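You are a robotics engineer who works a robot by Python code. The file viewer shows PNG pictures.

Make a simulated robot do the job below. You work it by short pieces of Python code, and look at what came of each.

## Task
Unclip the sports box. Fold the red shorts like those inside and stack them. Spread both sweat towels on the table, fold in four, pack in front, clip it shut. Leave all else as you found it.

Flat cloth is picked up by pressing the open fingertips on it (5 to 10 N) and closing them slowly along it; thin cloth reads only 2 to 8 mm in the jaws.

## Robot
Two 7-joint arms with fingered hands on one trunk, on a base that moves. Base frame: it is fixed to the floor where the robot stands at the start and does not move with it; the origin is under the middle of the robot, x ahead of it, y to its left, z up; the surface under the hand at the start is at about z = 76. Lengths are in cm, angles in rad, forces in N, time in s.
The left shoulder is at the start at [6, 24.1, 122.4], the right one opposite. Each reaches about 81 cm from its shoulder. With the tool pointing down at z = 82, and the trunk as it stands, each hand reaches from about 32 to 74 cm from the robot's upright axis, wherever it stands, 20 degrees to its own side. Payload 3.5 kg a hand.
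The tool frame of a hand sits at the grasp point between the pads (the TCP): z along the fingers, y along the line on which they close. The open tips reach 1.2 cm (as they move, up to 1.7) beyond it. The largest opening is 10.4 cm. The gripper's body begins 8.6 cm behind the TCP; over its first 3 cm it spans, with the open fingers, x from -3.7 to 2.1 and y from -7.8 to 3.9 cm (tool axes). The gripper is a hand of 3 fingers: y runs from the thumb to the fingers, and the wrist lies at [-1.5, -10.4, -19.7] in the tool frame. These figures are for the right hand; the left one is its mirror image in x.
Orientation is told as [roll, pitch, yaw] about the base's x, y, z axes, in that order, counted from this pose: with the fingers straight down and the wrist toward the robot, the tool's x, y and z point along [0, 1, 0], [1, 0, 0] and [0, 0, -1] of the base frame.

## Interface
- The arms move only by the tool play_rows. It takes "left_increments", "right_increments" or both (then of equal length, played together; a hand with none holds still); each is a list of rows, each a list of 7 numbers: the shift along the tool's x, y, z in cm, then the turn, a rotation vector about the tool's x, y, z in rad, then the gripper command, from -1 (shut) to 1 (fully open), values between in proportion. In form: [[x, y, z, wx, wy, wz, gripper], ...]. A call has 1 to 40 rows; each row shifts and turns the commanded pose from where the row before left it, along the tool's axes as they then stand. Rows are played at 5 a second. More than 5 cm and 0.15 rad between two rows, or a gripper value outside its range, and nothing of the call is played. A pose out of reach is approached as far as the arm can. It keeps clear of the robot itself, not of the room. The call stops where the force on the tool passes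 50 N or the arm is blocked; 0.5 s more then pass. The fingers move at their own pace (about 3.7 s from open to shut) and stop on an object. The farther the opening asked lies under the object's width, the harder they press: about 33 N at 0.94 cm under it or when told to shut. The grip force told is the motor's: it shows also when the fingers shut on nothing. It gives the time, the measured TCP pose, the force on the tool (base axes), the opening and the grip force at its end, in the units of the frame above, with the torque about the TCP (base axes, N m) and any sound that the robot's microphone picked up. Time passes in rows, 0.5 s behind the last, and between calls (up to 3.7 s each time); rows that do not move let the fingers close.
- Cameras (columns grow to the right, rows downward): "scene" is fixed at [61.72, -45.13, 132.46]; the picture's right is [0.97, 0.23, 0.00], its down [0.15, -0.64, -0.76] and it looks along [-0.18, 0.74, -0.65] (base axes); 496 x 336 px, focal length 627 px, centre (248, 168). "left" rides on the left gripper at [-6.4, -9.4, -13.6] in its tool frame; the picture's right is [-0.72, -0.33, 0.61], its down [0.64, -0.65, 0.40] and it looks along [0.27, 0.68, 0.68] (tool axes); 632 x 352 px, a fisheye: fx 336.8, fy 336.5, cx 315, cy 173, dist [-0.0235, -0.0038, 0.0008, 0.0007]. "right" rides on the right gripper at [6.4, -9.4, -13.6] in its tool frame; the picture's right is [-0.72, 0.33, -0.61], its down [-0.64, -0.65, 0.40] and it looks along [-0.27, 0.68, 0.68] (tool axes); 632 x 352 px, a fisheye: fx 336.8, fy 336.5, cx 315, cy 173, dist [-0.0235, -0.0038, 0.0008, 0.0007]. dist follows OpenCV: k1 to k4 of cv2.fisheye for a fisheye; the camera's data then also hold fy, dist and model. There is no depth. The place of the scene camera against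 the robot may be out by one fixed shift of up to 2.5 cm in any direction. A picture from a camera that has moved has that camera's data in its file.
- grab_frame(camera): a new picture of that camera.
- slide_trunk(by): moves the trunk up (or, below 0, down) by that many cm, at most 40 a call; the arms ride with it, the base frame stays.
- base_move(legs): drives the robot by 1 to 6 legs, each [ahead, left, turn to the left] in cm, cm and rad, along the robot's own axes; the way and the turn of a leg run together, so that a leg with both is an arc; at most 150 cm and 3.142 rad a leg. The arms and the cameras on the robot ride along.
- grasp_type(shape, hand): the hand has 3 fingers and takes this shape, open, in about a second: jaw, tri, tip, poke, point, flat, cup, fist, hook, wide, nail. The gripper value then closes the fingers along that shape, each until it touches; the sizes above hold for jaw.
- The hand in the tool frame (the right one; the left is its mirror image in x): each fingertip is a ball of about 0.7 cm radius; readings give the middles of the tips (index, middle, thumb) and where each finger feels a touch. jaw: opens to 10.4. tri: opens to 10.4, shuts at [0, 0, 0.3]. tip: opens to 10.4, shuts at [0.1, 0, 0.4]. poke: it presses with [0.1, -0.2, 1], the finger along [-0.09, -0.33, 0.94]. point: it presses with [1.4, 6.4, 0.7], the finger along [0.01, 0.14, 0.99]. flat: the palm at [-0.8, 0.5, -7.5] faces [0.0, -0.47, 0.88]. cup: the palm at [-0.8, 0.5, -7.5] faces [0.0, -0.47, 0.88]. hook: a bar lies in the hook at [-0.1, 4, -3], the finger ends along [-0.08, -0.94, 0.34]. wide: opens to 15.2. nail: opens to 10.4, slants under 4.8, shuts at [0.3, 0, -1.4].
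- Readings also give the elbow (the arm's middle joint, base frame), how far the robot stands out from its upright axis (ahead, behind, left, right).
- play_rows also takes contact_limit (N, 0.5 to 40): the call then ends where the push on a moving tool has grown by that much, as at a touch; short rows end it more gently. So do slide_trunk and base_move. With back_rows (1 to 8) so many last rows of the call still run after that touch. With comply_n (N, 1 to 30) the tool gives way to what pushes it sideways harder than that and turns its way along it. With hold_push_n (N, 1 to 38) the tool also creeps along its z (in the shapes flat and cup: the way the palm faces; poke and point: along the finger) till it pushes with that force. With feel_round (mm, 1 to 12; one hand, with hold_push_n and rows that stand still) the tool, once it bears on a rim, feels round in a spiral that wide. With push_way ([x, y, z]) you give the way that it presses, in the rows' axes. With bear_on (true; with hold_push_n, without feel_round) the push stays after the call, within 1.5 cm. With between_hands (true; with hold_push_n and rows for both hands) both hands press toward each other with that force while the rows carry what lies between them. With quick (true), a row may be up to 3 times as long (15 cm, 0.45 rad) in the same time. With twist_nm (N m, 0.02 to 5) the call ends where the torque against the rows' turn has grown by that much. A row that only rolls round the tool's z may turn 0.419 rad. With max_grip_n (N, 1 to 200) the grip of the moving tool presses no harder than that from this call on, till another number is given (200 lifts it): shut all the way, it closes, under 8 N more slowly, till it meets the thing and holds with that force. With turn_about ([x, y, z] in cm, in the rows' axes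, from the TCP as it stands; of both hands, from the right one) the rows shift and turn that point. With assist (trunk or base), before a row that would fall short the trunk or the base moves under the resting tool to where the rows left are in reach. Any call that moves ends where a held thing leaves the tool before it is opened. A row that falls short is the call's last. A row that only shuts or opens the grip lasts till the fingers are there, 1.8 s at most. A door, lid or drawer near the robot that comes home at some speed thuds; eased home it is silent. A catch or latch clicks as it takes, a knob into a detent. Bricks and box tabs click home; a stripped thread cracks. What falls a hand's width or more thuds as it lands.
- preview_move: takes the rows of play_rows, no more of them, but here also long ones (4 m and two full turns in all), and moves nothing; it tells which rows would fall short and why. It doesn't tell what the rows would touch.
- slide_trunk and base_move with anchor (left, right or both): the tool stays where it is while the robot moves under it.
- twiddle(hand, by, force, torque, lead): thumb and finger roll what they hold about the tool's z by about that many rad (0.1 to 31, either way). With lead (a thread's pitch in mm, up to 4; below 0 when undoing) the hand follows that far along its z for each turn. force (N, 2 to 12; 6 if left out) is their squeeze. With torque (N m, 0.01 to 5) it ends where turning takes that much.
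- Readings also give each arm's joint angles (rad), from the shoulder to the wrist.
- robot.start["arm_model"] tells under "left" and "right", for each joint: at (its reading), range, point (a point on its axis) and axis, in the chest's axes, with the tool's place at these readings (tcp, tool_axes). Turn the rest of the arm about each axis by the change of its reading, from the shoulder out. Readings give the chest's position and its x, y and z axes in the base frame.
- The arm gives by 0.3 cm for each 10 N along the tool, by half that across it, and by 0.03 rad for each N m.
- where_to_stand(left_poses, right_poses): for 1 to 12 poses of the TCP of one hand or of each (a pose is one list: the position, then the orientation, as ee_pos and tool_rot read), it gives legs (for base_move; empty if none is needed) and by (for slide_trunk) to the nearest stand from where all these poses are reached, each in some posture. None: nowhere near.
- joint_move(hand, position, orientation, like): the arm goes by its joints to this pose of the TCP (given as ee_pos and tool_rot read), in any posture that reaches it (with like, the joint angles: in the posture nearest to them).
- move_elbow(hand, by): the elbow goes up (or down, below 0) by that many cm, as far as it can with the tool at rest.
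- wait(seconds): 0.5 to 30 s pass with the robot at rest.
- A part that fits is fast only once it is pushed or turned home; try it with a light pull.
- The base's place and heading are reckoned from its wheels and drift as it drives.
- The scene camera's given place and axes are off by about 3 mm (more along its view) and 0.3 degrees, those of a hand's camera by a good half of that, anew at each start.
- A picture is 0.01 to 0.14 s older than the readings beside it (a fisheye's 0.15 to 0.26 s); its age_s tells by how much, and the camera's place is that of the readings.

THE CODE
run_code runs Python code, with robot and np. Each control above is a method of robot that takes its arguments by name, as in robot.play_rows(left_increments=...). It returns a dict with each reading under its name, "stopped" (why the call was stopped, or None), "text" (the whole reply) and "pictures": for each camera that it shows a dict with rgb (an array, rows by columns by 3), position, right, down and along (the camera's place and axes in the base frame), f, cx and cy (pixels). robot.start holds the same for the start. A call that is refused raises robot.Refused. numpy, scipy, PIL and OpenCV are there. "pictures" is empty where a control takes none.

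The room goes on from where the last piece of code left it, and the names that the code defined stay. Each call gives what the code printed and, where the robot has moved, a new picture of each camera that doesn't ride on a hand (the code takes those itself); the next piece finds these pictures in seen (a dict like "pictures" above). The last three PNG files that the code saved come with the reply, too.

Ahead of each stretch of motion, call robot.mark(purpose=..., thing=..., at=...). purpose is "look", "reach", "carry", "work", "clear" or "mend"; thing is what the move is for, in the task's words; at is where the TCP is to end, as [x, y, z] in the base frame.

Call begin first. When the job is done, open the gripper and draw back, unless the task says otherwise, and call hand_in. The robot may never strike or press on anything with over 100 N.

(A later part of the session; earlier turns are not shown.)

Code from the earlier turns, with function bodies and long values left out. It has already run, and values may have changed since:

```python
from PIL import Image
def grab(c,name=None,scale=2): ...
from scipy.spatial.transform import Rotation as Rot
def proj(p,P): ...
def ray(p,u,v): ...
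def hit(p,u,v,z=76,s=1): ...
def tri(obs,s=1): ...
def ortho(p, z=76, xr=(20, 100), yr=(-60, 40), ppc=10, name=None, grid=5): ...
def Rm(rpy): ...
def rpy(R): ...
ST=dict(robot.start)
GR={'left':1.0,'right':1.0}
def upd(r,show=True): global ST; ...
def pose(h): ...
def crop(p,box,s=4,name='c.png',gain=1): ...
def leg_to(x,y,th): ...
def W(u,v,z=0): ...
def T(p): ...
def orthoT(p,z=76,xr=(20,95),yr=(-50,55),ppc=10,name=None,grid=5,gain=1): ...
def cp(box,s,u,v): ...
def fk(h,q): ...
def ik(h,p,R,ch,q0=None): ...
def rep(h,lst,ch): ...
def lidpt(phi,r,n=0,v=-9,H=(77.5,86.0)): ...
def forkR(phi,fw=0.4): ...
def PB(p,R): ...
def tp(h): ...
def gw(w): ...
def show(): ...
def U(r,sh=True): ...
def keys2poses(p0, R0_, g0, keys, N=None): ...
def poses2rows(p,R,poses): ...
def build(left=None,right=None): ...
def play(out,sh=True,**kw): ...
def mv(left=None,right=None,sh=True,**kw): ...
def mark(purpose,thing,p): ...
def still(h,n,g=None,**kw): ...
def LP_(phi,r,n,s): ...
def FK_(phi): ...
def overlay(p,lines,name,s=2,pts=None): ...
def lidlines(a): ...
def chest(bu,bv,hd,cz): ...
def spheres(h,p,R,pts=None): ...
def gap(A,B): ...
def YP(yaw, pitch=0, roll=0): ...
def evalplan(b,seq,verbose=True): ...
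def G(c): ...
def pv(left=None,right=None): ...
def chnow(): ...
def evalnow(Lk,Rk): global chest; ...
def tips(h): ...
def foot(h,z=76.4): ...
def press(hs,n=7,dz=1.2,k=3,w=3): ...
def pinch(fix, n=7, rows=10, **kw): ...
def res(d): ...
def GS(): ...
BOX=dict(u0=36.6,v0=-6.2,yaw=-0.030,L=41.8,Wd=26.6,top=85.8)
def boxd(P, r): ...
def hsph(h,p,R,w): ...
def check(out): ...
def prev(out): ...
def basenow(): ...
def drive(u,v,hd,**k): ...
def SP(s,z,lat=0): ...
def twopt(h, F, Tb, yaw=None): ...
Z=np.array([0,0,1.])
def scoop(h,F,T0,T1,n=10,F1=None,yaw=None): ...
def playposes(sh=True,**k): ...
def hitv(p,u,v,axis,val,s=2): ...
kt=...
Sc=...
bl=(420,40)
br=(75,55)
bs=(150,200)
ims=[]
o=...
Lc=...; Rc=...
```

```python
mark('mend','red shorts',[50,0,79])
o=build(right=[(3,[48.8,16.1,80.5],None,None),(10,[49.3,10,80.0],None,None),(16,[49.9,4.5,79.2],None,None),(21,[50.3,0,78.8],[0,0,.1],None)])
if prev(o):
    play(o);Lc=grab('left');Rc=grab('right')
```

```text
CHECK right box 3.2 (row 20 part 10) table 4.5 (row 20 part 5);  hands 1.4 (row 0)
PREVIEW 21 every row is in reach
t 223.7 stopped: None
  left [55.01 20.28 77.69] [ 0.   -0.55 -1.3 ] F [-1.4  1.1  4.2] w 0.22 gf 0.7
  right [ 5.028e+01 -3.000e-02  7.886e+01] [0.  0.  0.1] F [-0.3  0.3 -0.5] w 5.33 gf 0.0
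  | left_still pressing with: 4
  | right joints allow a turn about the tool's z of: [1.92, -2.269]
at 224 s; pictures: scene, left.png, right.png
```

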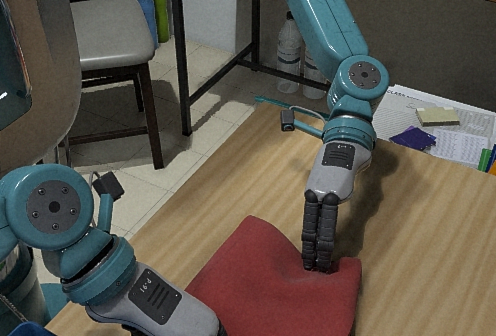

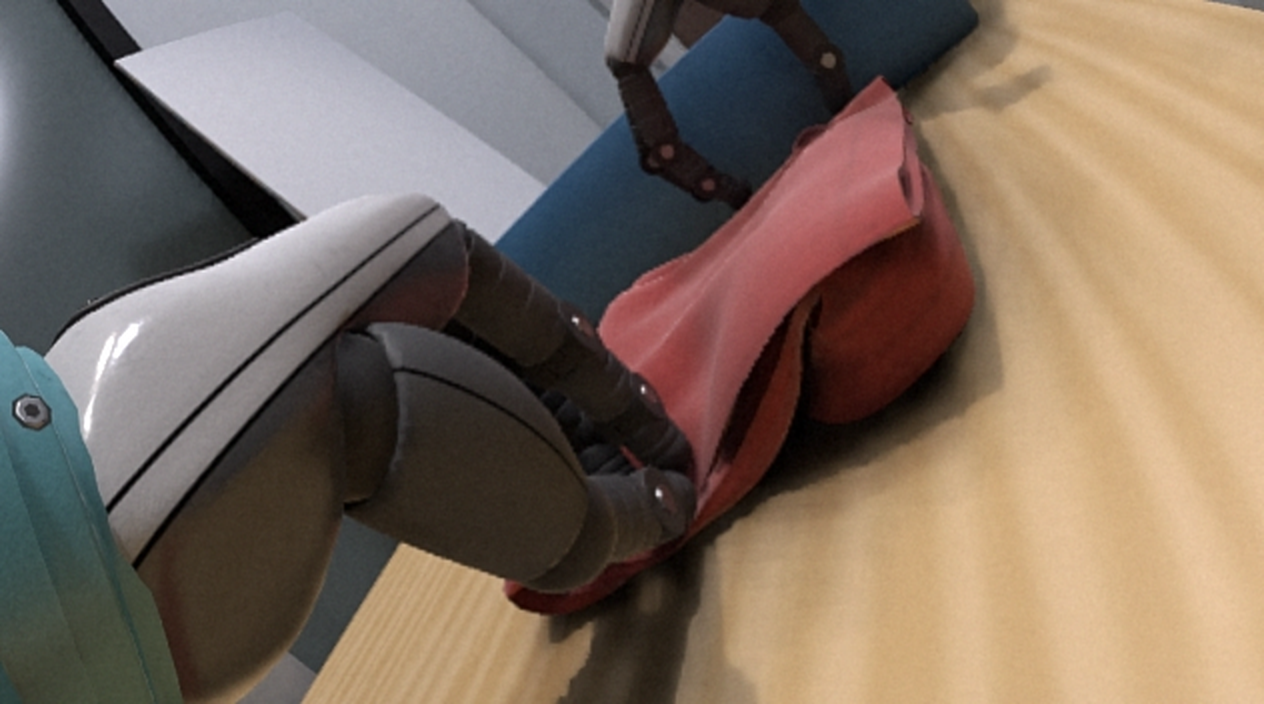

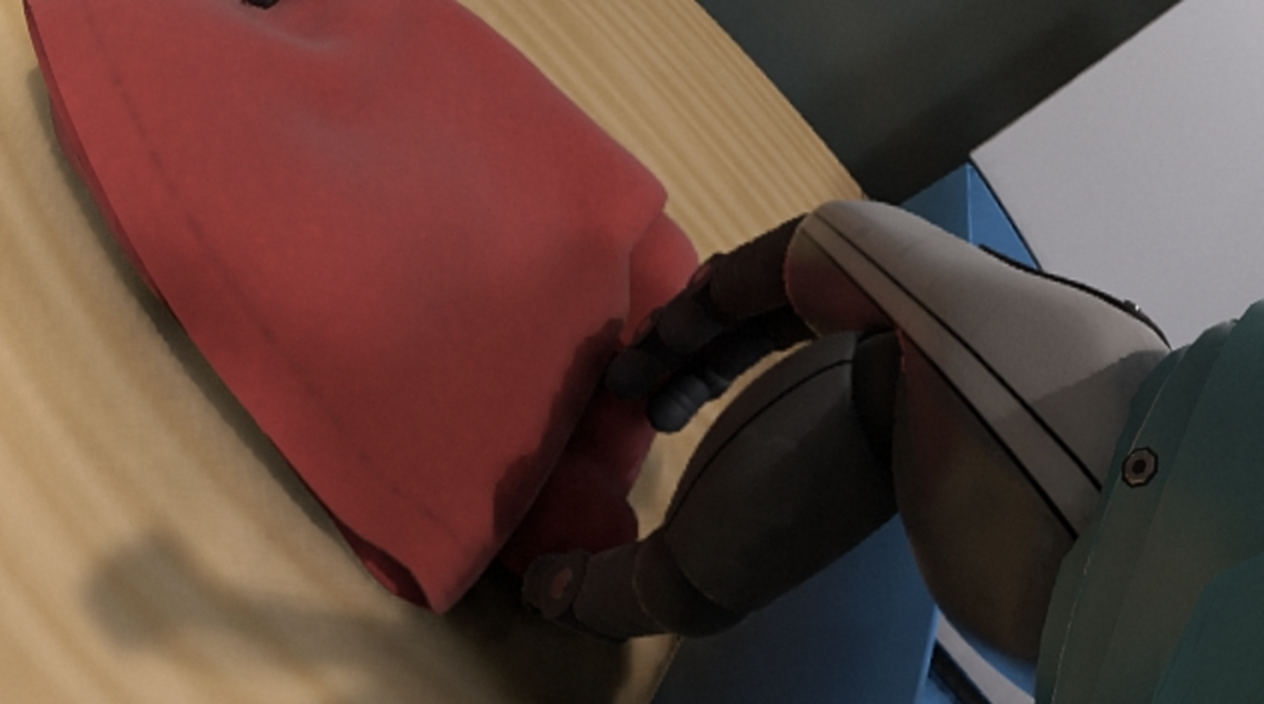

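```python
mark('clear','red shorts',[52,0,90])
o=build(left=[(3,[55,21,82],None,gw(4.5)),(11,[55,27,91],[0,-.05,-.35],None)],right=[(3,[50.3,-.3,83],None,None),(11,[52,-2,91],[0,-.05,.2],gw(4.5))])
if prev(o):
    play(o)
    drive(2.5,9,0,anchor='both')
    Lc=grab('left');Rc=grab('right');Sc=GS()
    Image.fromarray(np.hstack([orthoT(p_,78,gain=1.5,**kt) for p_ in (Lc,Rc,Sc)])).save('a.png')
```

```text
CHECK left box 24.8 (row 4 part 0) table 2.6 (row 0 part 5); right box 3.6 (row 0 part 10) table 5.5 (row 0 part 5);  hands 16.5 (row 2)
PREVIEW 17 every row is in reach
t 227.8 stopped: None
  left [55.04 27.   90.82] [-0.   -0.05 -0.35] F [-0.6 -0.5  0.1] w 4.4 gf 0.0
  right [52.03 -1.92 90.98] [-0.   -0.04  0.2 ] F [ 0.   0.9 -0.3] w 4.48 gf 0.0
  | left joints allow a turn about the tool's z of: [3.84, -1.92]
  | right joints allow a turn about the tool's z of: [2.443, -2.443]
t 230.6 stopped: None
  left [55.05 27.07 90.85] [-0.   -0.04 -0.34] F [-1.4 -0.4 -0.3] w 4.4 gf 0.2
  right [52.11 -1.84 90.98] [-0.   -0.05  0.2 ] F [-0.2  0.2 -0.7] w 4.48 gf 0.1
base [2.62 8.76 0.  ]
at 231 s; pictures: scene, left.png, right.png, a.png
```

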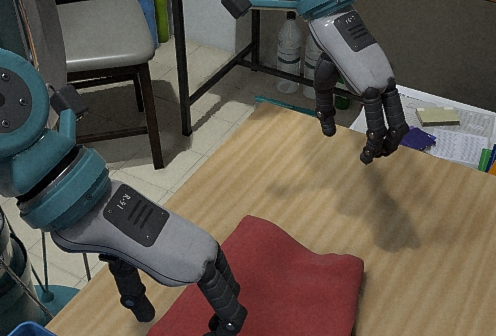

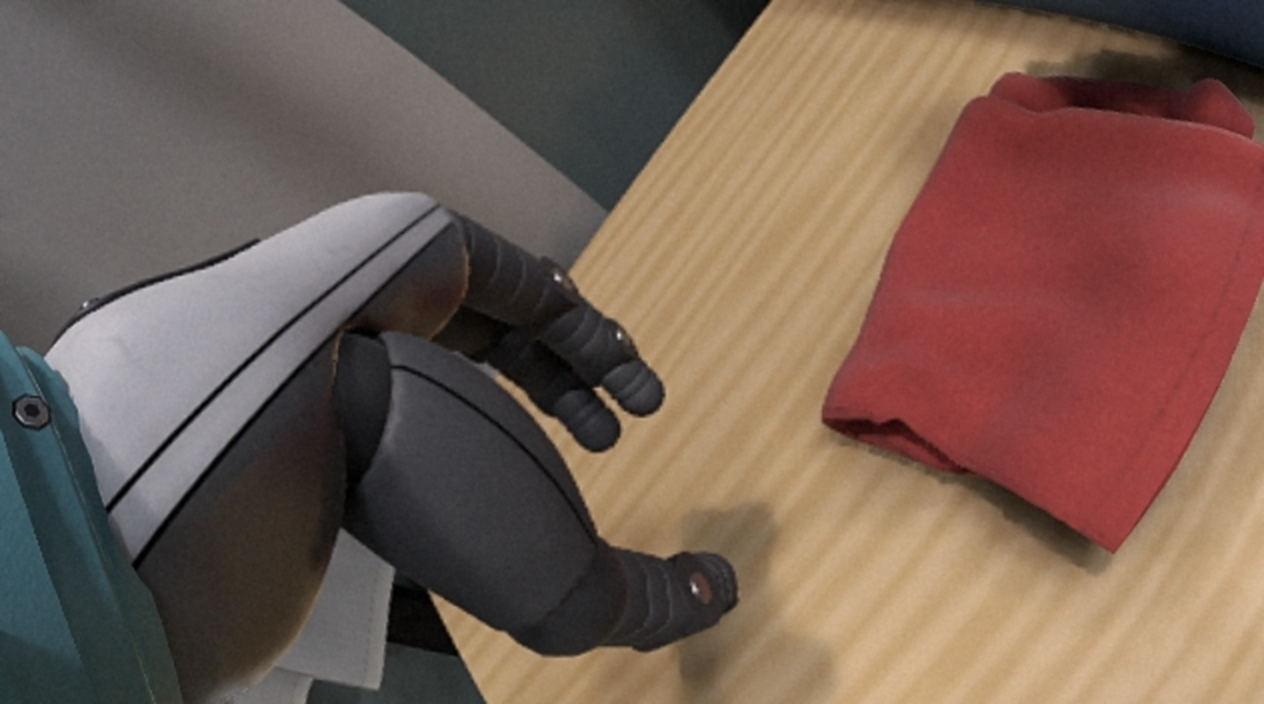

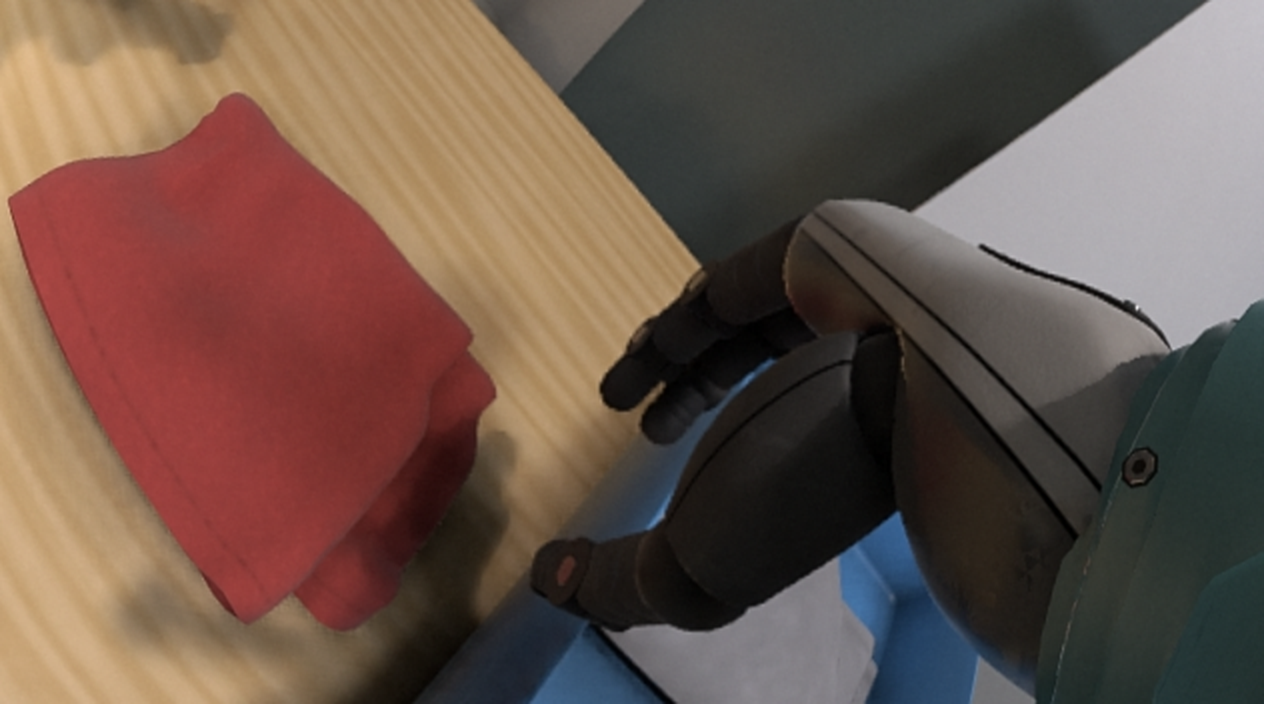

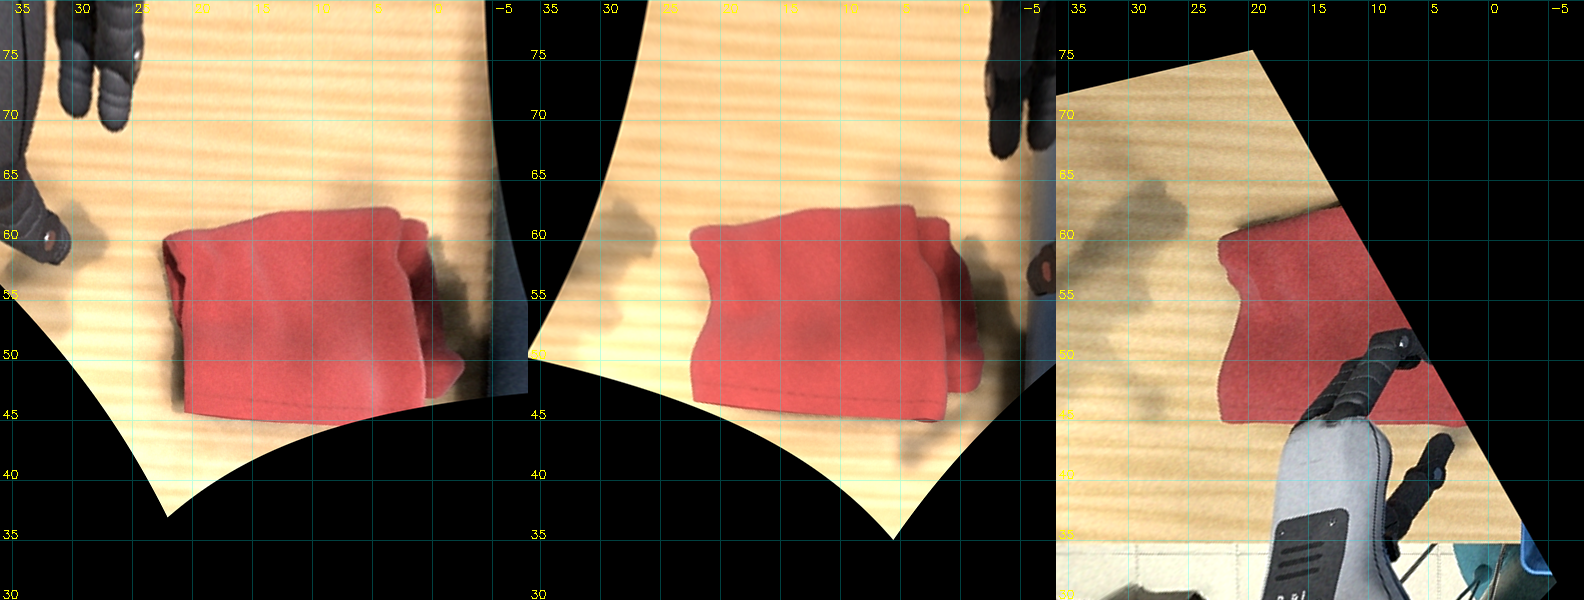

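```python
def dirv(a): return np.array([np.cos(a),np.sin(a),0])
GP={'left':(np.array([60.8,19.6,0]),-0.17),'right':(np.array([62.6,5.6,0]),0.42)}
S0_={}
for h,(e,a) in GP.items():
    S0_[h]=(e+dirv(a)*1.4+Z*76.95,e-dirv(a)*4.2+Z*77.9);print(twopt(h,*S0_[h])[0].round(1),rpy(twopt(h,*S0_[h])[1]).round(2),twopt(h,*S0_[h])[2])
pl,Rl,wl=twopt('left',*S0_['left']);pr,Rr_,wr=twopt('right',*S0_['right'])
mark('reach','red shorts',pl)
o=build(left=[(7,pl+Z*4.5,Rl,gw(wl)),(10,pl+Z*2.5,Rl,None)],right=[(7,pr+Z*4.5,Rr_,gw(wr)),(10,pr+Z*2.5,Rr_,None)])
if prev(o):
    play(o);Lc=G('left');Rc=G('right')
    overlay(Lc,[],'a.png',pts=list(foot('left',76.2)[:2])+[foot('left',78.5)[2]]);overlay(Rc,[],'b.png',pts=list(foot('right',76.2)[:2])+[foot('right',78.5)[2]])
```

```text
[59.5 19.8 77.7] [ 0.    0.17 -0.17] 4.280008802810077
[61.4  5.1 77.7] [0.   0.17 0.42] 4.280008802810082
CHECK left box 21.5 (row 9 part 14) table 5.4 (row 9 part 3); right box 5.8 (row 0 part 2) table 5.4 (row 9 part 3);  hands 2.5 (row 6)
PREVIEW 10 every row is in reach
t 232.9 stopped: None
  left [59.42 19.84 80.22] [-0.    0.17 -0.18] F [-0.  -0.2 -0.6] w 4.33 gf 0.0
  right [61.35  5.07 80.27] [0.   0.17 0.42] F [-0.6  0.   0.4] w 4.37 gf 0.0
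  | left joints allow a turn about the tool's z of: [1.396, -1.571]
  | right joints allow a turn about the tool's z of: [1.396, -1.047]
at 233 s; pictures: scene, a.png, b.png
```

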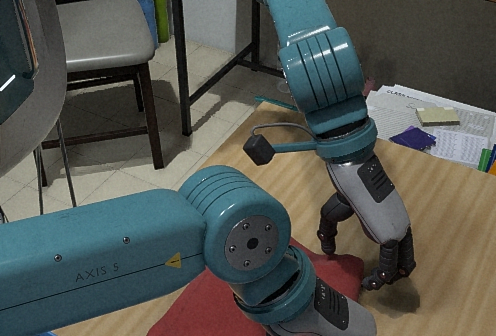

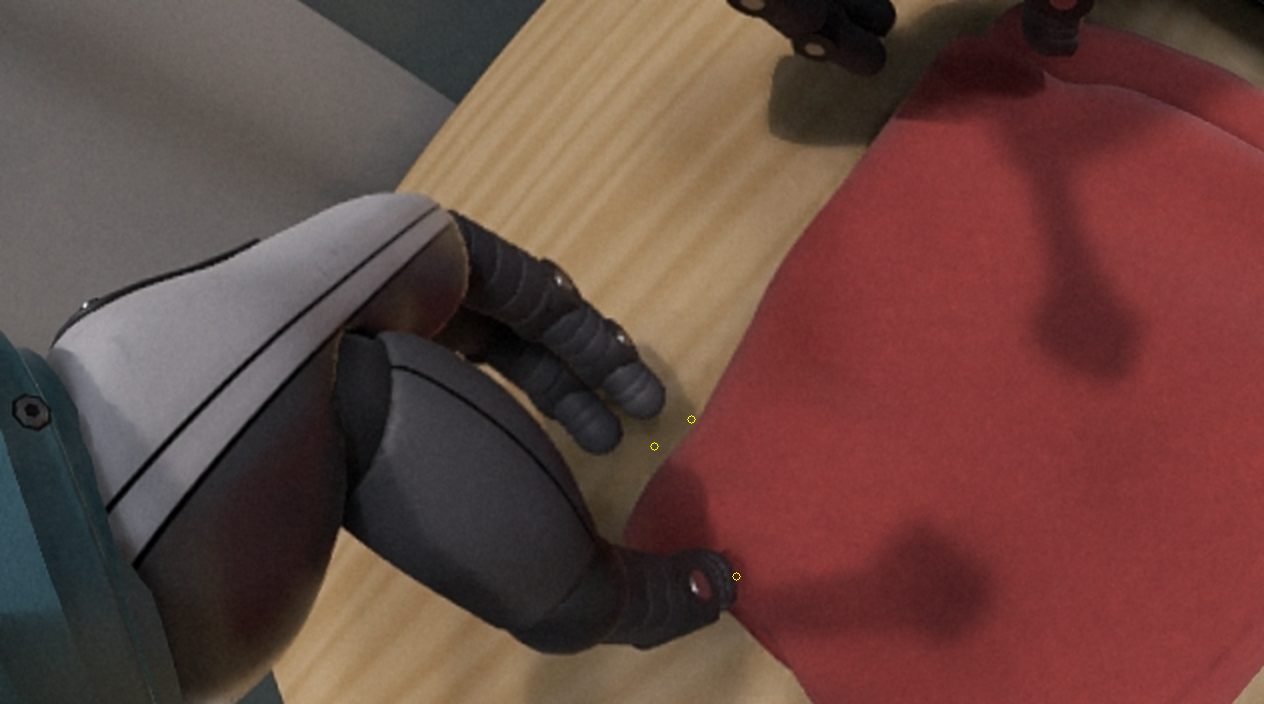

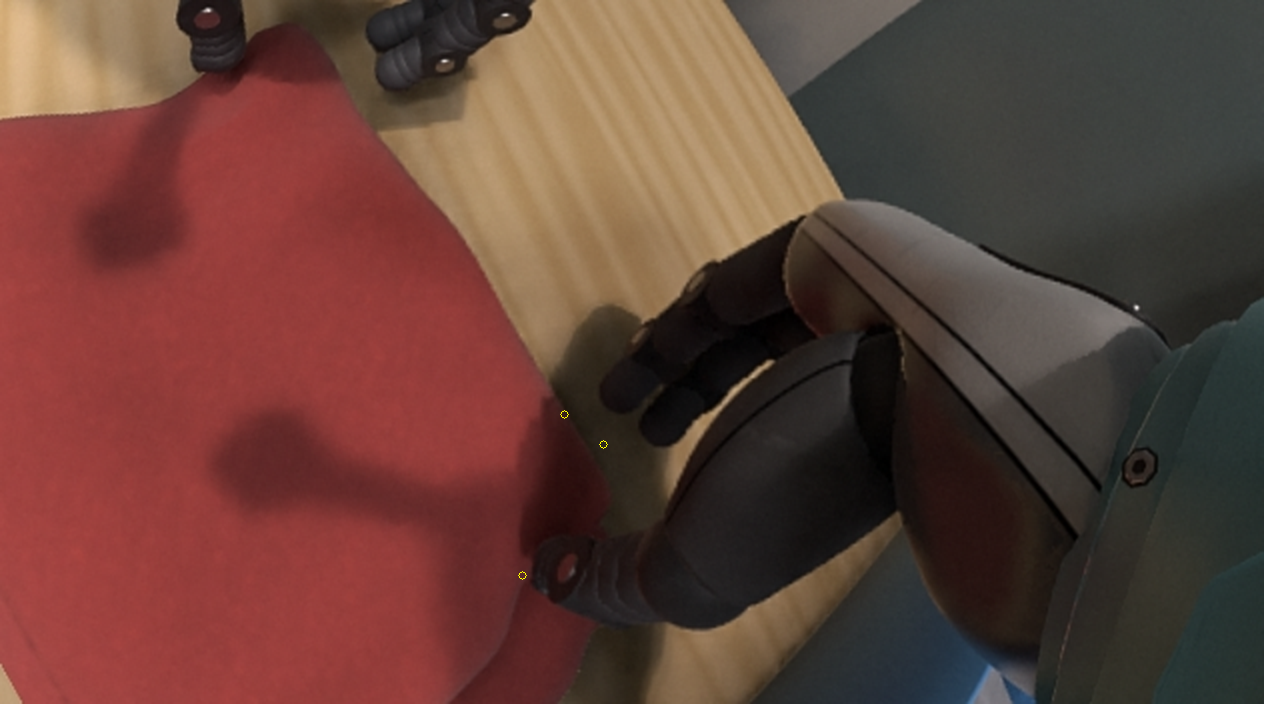

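```python
def twopt(h,F,Tb,yaw=None,roll=0):
    F=np.array(F,float);Tb=np.array(Tb,float);d=F-Tb;L=np.linalg.norm(d)
    yaw=np.arctan2(d[1],d[0]) if yaw is None else yaw;R=Rm([roll,-np.arcsin(d[2]/L),yaw])
    return (F+Tb)/2-0.32*R[:,2],R,max(L-1.4,0)
def scoop(h,F0,F1,T0,T1,n=10,roll=0):
    poses=[]
    for i in range(1,n+1):
        a=i/n;p,R,w=twopt(h,F0+(F1-F0)*a,T0+(T1-T0)*a,None,roll);poses.append((p,R,gw(w)))
    return poses+[(p,R,-1)]*3
GP={'left':(np.array([61.0,18.9,0]),-0.15,-.08),'right':(np.array([62.6,6.5,0]),0.38,.08)}
A={};Sx={}
for h,(e,a,ro) in GP.items():
    d=dirv(a);F0_,T0_=e+d*1.4+Z*77.0,e-d*4.2+Z*77.9;A[h]=twopt(h,F0_,T0_,None,ro)
    Sx[h]=scoop(h,F0_,e-d*2.2+Z*77.0,T0_,e-d*4.2+Z*77.6,10,ro)
o=build(left=[(2,A['left'][0]+Z*1.6,A['left'][1],None),(5,A['left'][0],None,None)],right=[(2,A['right'][0]+Z*1.6,A['right'][1],None),(5,A['right'][0],None,None)])
mark('work','red shorts',Sx['left'][-1][0])
if prev(o):
    play(o);r=playposes(left=Sx['left'],right=Sx['right'],max_grip_n=14)
    print(ST['left_fingertips'],ST['right_fingertips']);Lc=grab('left');Rc=grab('right')
```

```text
CHECK left box 21.0 (row 4 part 14) table 2.9 (row 4 part 4); right box 7.7 (row 4 part 12) table 2.9 (row 4 part 4);  hands 2.6 (row 0)
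PREVIEW 5 every row is in reach
t 234.4 stopped: None
  left [59.65 19.11 77.83] [-0.08  0.16 -0.15] F [-0.7  0.3 -0.7] w 4.33 gf 0.0
  right [61.34  5.95 77.79] [0.08 0.16 0.38] F [-0.4  0.5  0.8] w 4.37 gf 0.1
  | left joints allow a turn about the tool's z of: [1.396, -1.571]
  | right joints allow a turn about the tool's z of: [1.222, -0.873]
CHECK left box 21.0 (row 0 part 14) table 2.6 (row 9 part 4); right box 7.6 (row 6 part 10) table 2.6 (row 9 part 4);  hands 2.4 (row 9)
t 237.5 stopped: None
  left [57.97 19.23 77.71] [-0.08  0.3  -0.15] F [ 2.7 -4.   0.8] w 1.48 gf 13.5
  right [59.75  5.58 77.74] [0.09 0.29 0.38] F [0.  4.6 3.5] w 1.04 gf 14.5
  | left_mean force: [1.47, -4.74, 1.0]
  | right_mean force: [1.28, 4.13, 3.24]
  | left joints allow a turn about the tool's z of: [1.222, -1.396]
  | right joints allow a turn about the tool's z of: [1.047, -0.873]
[[-0.62, 1.19, 0.31], [1.08, 1.36, 0.29], [-0.09, -0.94, 0.07]] [[0.72, 1.09, 0.4], [-1.14, 1.11, 0.32], [0.14, -0.78, 0.04]]
at 238 s; pictures: scene, left.png, right.png
```

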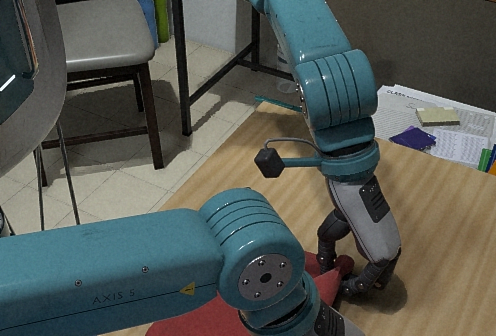

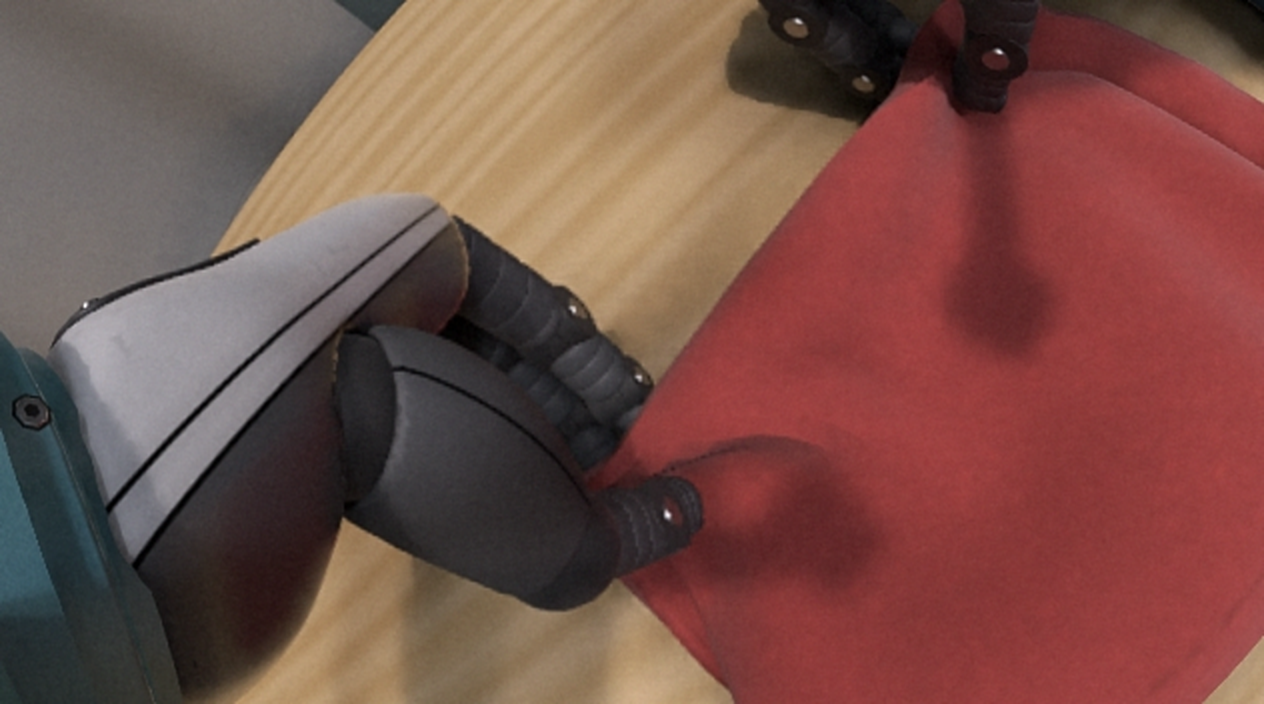

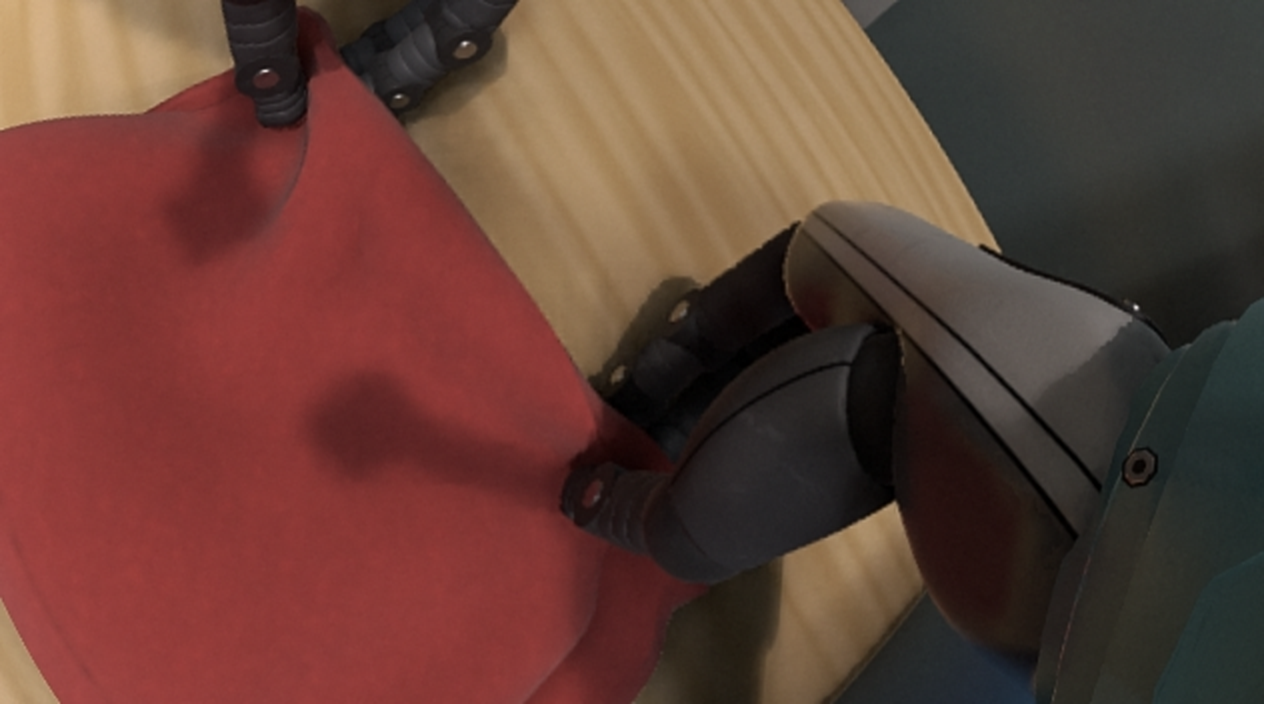

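```python
def pair(keys,half=6.65,yl=-.28,yr=.25,ro=.08):
    Lk=[];Rk=[]
    for t,c,psi,pit,g in keys:
        c=np.array(c,float);n=dirv(psi+np.pi/2)
        Lk.append((t,c+n*half,[-ro,pit,psi+yl],g));Rk.append((t,c-n*half,[ro,pit,psi+yr],g))
    return dict(left=Lk,right=Rk)
mark('carry','red shorts',[60,12.4,106.5])
o=build(**pair([(4,[58,12.4,83],.12,.2,None),(10,[56.5,12.4,95],.05,-.1,None),(17,[60,12.4,106],-.03,-.45,None)]))
if prev(o):
    play(o);print(T(ST['left_elbow']),T(ST['right_elbow']));Lc=grab('left');Rc=grab('right')
```

```text
CHECK left box 21.5 (row 0 part 14) table 3.9 (row 0 part 4); right box 8.2 (row 0 part 10) table 4.0 (row 0 part 4);  hands 2.1 (row 0)
PREVIEW 17 every row is in reach
t 241.4 stopped: None
  left [ 60.17  19.12 105.91] [-0.08 -0.45 -0.31] F [-0.6 -0.8 -1.5] w 0.7 gf 14.3
  right [ 59.82   5.7  105.84] [ 0.07 -0.44  0.22] F [ 0.5  0.4 -1.5] w 0.93 gf 14.1
  | left joints allow a turn about the tool's z of: [3.665, -2.094]
  | right joints allow a turn about the tool's z of: [1.92, -3.665]
[ 33.03350052  50.99880237 108.5       ] [ 37.53368097 -27.58827275 112.1       ]
at 243 s; pictures: scene, left.png, right.png
```

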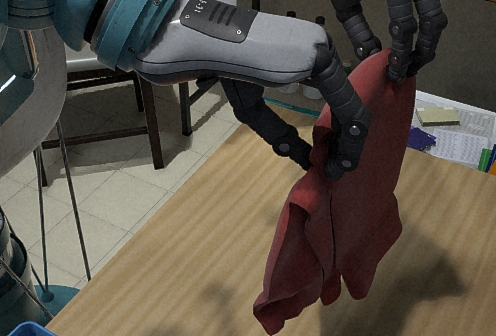

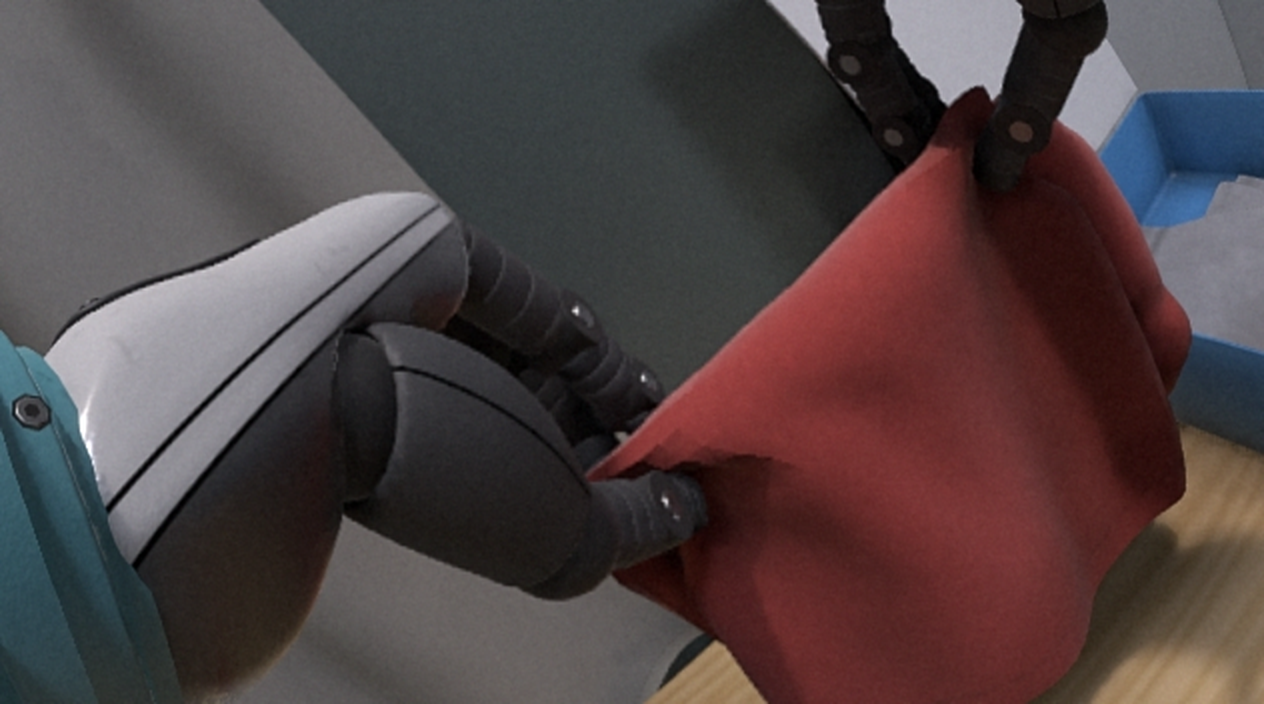

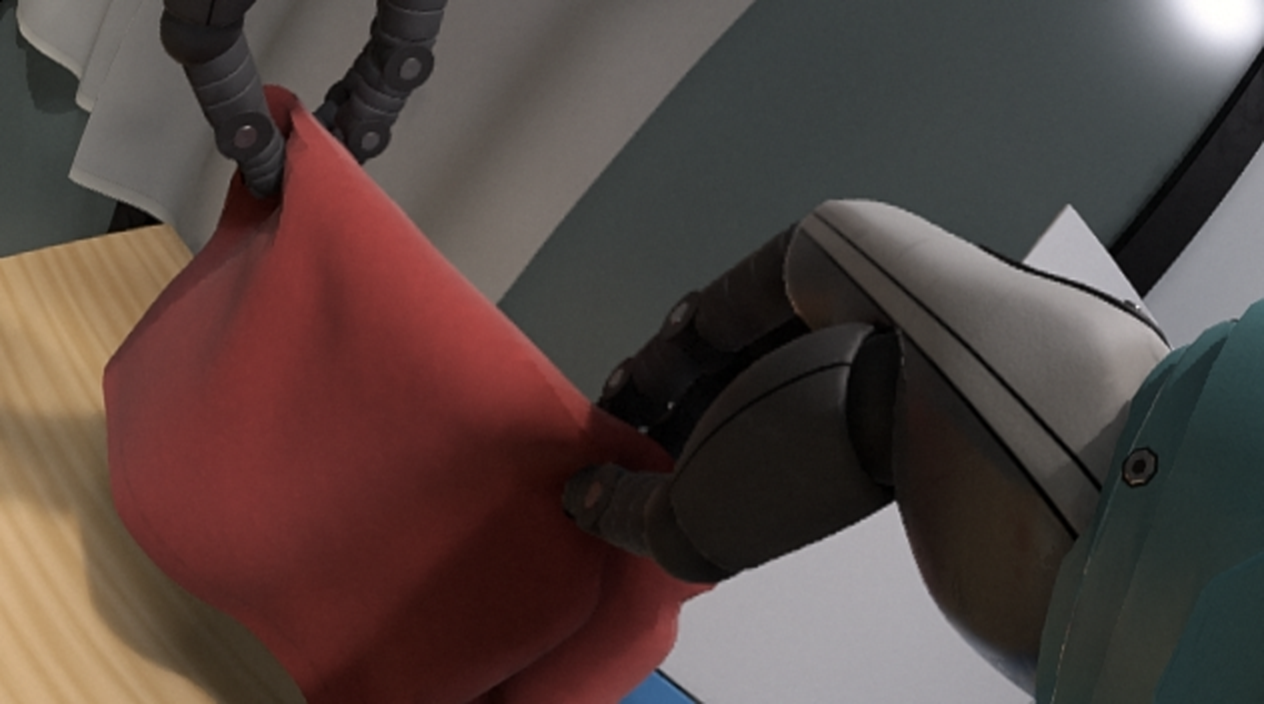

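```python
import time
print(ST.keys());show()
pl=grab('left');pr=grab('right');ps=grab('scene')
```

```text
dict_keys(['stopped', 'text', 'clock', 'left_ee_pos', 'left_tool_rot', 'left_force', 'left_ft_torque', 'left_gripper_width', 'left_gripper_force', 'left_shape', 'left_fingertips', 'left_joint angles', 'left_elbow', 'right_ee_pos', 'right_tool_rot', 'right_force', 'right_ft_torque', 'right_gripper_width', 'right_gripper_force', 'right_shape', 'right_fingertips', 'right_joint angles', 'right_elbow', 'trunk travel left (down, up)', 'robot x, y, heading', 'stands out', 'chest position', 'chest axes', 'pictures', 'arm_model', "left joints allow a turn about the tool's z of", "right joints allow a turn about the tool's z of", 'left_mean force', 'left_still pressing with', 'left_touch', 'right_mean force', 'right_touch', 'stopped in row 2 (left hand)', 'stopped in row 11 (left hand)'])
  left [ 60.17  19.12 105.91] [-0.08 -0.45 -0.31] F [-0.6 -0.8 -1.5] w 0.7 gf 14.3
  right [ 59.82   5.7  105.84] [ 0.07 -0.44  0.22] F [ 0.5  0.4 -1.5] w 0.93 gf 14.1
at 244 s; pictures: left.png, right.png, scene.png
```

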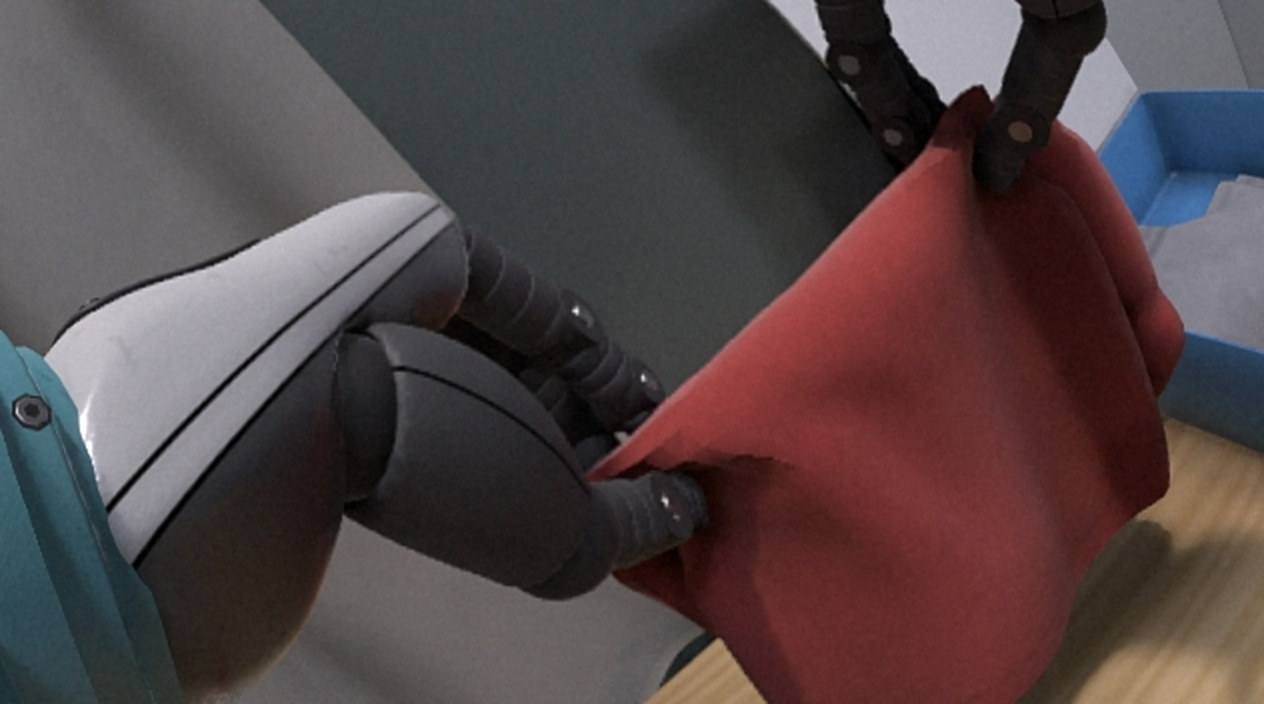

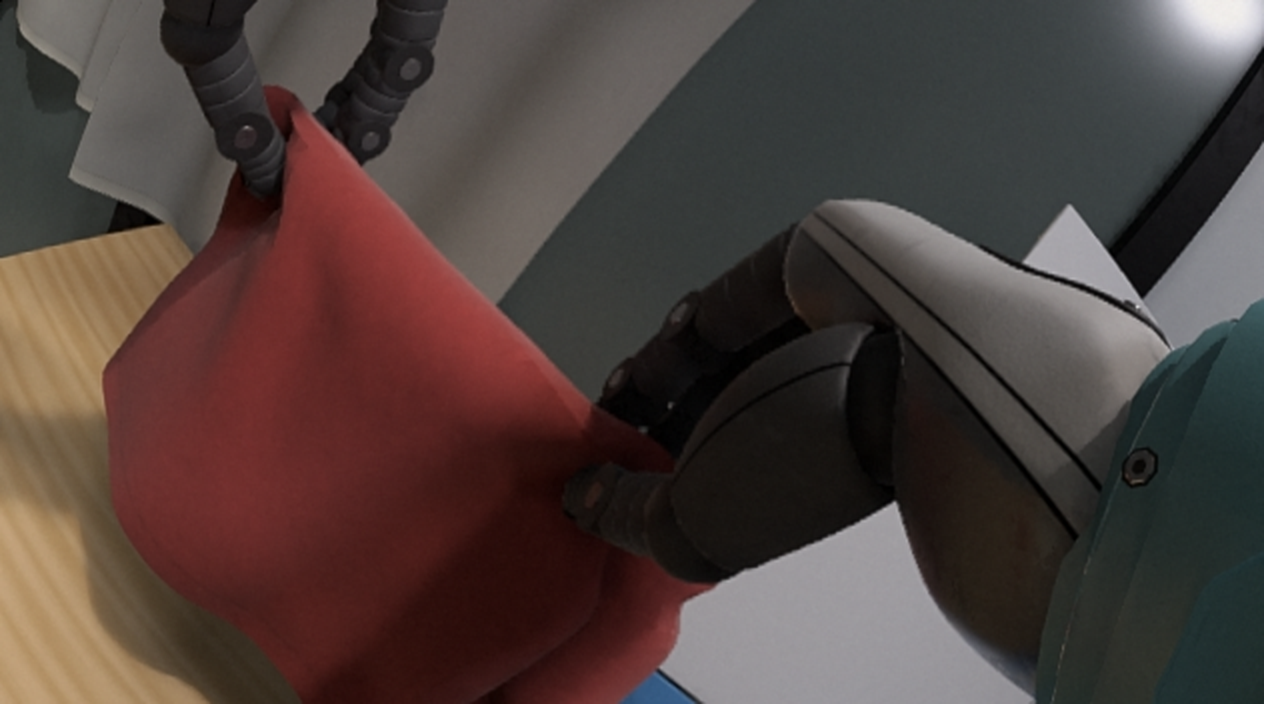

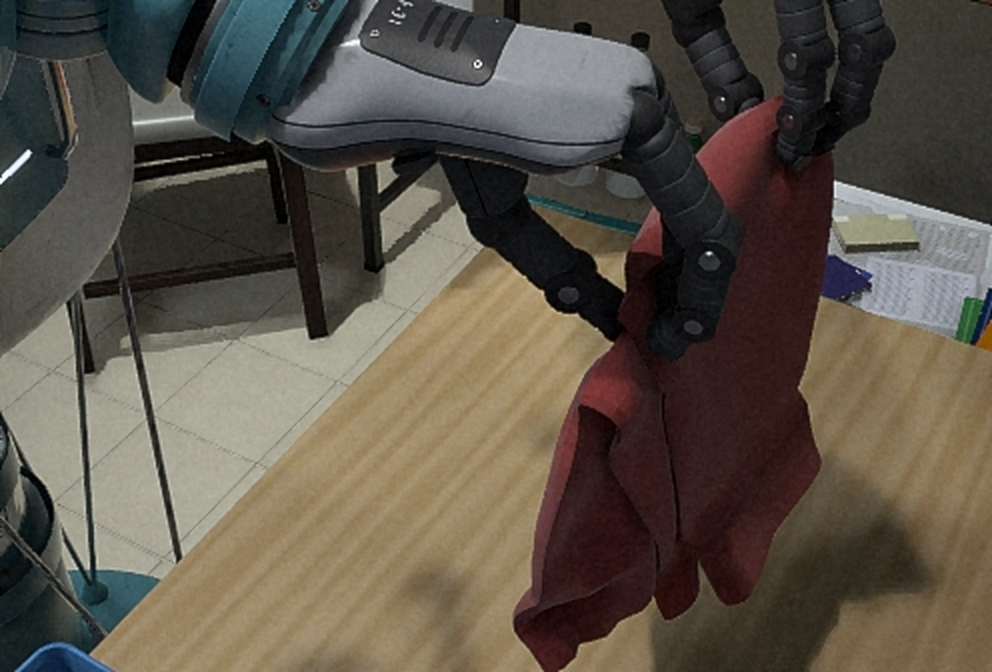

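```python
ps=GS()
for val in (-2,0,2,4): print(val,hitv(ps,550,671,1,val),hitv(ps,515,615,1,val))
print(hitv(ps,735,603,0,62),hitv(ps,685,618,0,61),hitv(ps,820,462,0,62))
print(basenow(),chnow()[0],ST['stands out'])
seq=[]
for nm,c,pit in [('a',(72,-18,104),-.7),('b',(73.5,-18,98),-.75),('c',(68,-18,92),-.5),('d',(62,-18,85),-.1),('e',(58.5,-18,81.5),.3)]:
    k=pair([(1,c,-.03,pit,-1)]);seq.append((nm,(k['left'][0][1],Rm(k['left'][0][2])),(k['right'][0][1],Rm(k['right'][0][2]))))
for b in [(2.6,-18,0,117),(2.6,-18,0,122)]:
    print(b);evalplan(b,seq)
```

```text
-2 [61.  -2.  94.8] [59.6 -2.  97.1]
0 [60.1  0.  91.6] [58.5  0.  94.1]
2 [59.1  2.  88.3] [57.4  2.  91. ]
4 [58.2  4.  85.1] [56.3  4.  88. ]
[62.  20.5 73.6] [61.  14.2 78.9] [62.  37.6 69.9]
[2.62 8.76 0.  ] [  8.23019293   8.77769471 117.06      ] [62.0, 24.0, 50.0, 43.0]
(2.6, -18, 0, 117)
   a err 0.0 0.0 d 44 43 gap 7.0 elL [ 36.  18. 105.] elR [ 37. -55. 109.] [ 1.3  0.5 -1.   1.6  0.3 -0.8  0.9] [ 1.4  0.5 -1.3  1.7  0.2 -0.9  1.2]
   b err 0.0 0.0 d 47 46 gap 7.1 elL [ 34.  17. 101.] elR [ 36. -54. 105.] [ 1.1  0.4 -1.   1.5  0.1 -0.6  1. ] [ 1.3  0.5 -1.3  1.5 -0.1 -0.7  1.3]
   c err 0.0 0.0 d 44 43 gap 6.3 elL [ 33.  18. 101.] elR [ 35. -55. 105.] [ 1.1  0.5 -1.1  1.6  0.3 -0.8  0.9] [ 1.3  0.5 -1.3  1.7  0.2 -0.9  1.3]
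   d err 0.0 0.0 d 44 44 gap 4.1 elL [ 34.  17. 102.] elR [ 36. -54. 105.] [ 1.1  0.5 -1.1  1.6  0.6 -1.1  0.8] [ 1.3  0.5 -1.4  1.6  0.6 -1.1  1.1]
   e err 0.0 0.0 d 49 48 gap 1.0 elL [ 36.  13. 102.] elR [ 37. -50. 105.] [ 1.2  0.3 -1.2  1.3  0.9 -1.3  0.6] [ 1.3  0.4 -1.4  1.4  1.  -1.2  0.8]
(2.6, -18, 0, 122)
   a err 0.0 0.0 d 46 46 gap 7.0 elL [ 34.  17. 108.] elR [ 35. -54. 112.] [ 1.1  0.5 -1.   1.5  0.2 -0.6  0.9] [ 1.3  0.5 -1.3  1.5  0.  -0.8  1.3]
   b err 0.0 0.0 d 49 49 gap 7.1 elL [ 32.  15. 104.] elR [ 34. -52. 108.] [ 1.   0.4 -1.   1.3 -0.  -0.4  1. ] [ 1.1  0.4 -1.2  1.4 -0.2 -0.6  1.4]
   c err 0.0 0.0 d 47 46 gap 6.3 elL [ 31.  17. 104.] elR [ 33. -53. 108.] [ 1.   0.4 -1.1  1.5  0.2 -0.7  0.9] [ 1.2  0.5 -1.4  1.5  0.1 -0.8  1.3]
   d err 0.0 0.0 d 48 47 gap 4.1 elL [ 32.  16. 105.] elR [ 34. -52. 108.] [ 1.   0.4 -1.2  1.4  0.5 -0.9  0.7] [ 1.2  0.4 -1.4  1.5  0.5 -0.9  1.1]
   e err 0.0 0.0 d 52 51 gap 1.0 elL [ 34.  11. 106.] elR [ 35. -48. 108.] [ 1.1  0.2 -1.1  1.1  0.8 -1.2  0.5] [ 1.2  0.3 -1.4  1.2  1.  -1.1  0.7]
at 244 s; pictures: none, as the robot has not moved
```

```python
mark('carry','red shorts',(67,-18,110))
o=build(**pair([(5,(67,12.0,110),-.03,-.55,-1)]))
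if prev(o):
    play(o)
    drive(2.6,-19.5,0)
    pl=grab('left');pr=grab('right')
    b=BOX;Rb=Rot.from_euler('z',b['yaw']).as_matrix()
    def boxl(z=85.8): return [np.array([BOX['u0'],BOX['v0'],z])+Rot.from_euler('z',BOX['yaw']).as_matrix()@np.array([a,-c,0]) for a,c in [(0,0),(BOX['L'],0),(BOX['L'],BOX['Wd']),(0,BOX['Wd']),(0,0)]]
    overlay(pl,[boxl()]+lidlines(1.76),'left.png');overlay(pr,[boxl()]+lidlines(1.76),'right.png')
```

```text
CHECK left box 28.4 (row 4 part 0) table 31.1 (row 0 part 5); right box 18.1 (row 4 part 1) table 31.1 (row 0 part 5);  hands 6.8 (row 0)
PREVIEW 5 every row is in reach
t 245.8 stopped: None
  left [ 67.14  18.59 109.95] [-0.08 -0.55 -0.32] F [-0.6 -0.3 -0.7] w 0.7 gf 14.2
  right [ 66.8    5.37 110.  ] [ 0.08 -0.55  0.22] F [ 0.5 -0.3 -1.2] w 0.93 gf 13.6
  | left joints allow a turn about the tool's z of: [2.269, -2.793]
  | right joints allow a turn about the tool's z of: [2.269, -2.269]
t 248.3 stopped: None
  left [ 67.41 -10.26 109.91] [-0.08 -0.55 -0.32] F [-0.7  0.2 -0.8] w 0.7 gf 13.6
  right [ 66.97 -23.55 109.96] [ 0.08 -0.55  0.22] F [ 1.  -0.2 -2. ] w 0.93 gf 14.6
base [ 2.620e+00 -1.987e+01 -1.000e-02]
at 250 s; pictures: scene, left.png, right.png
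```

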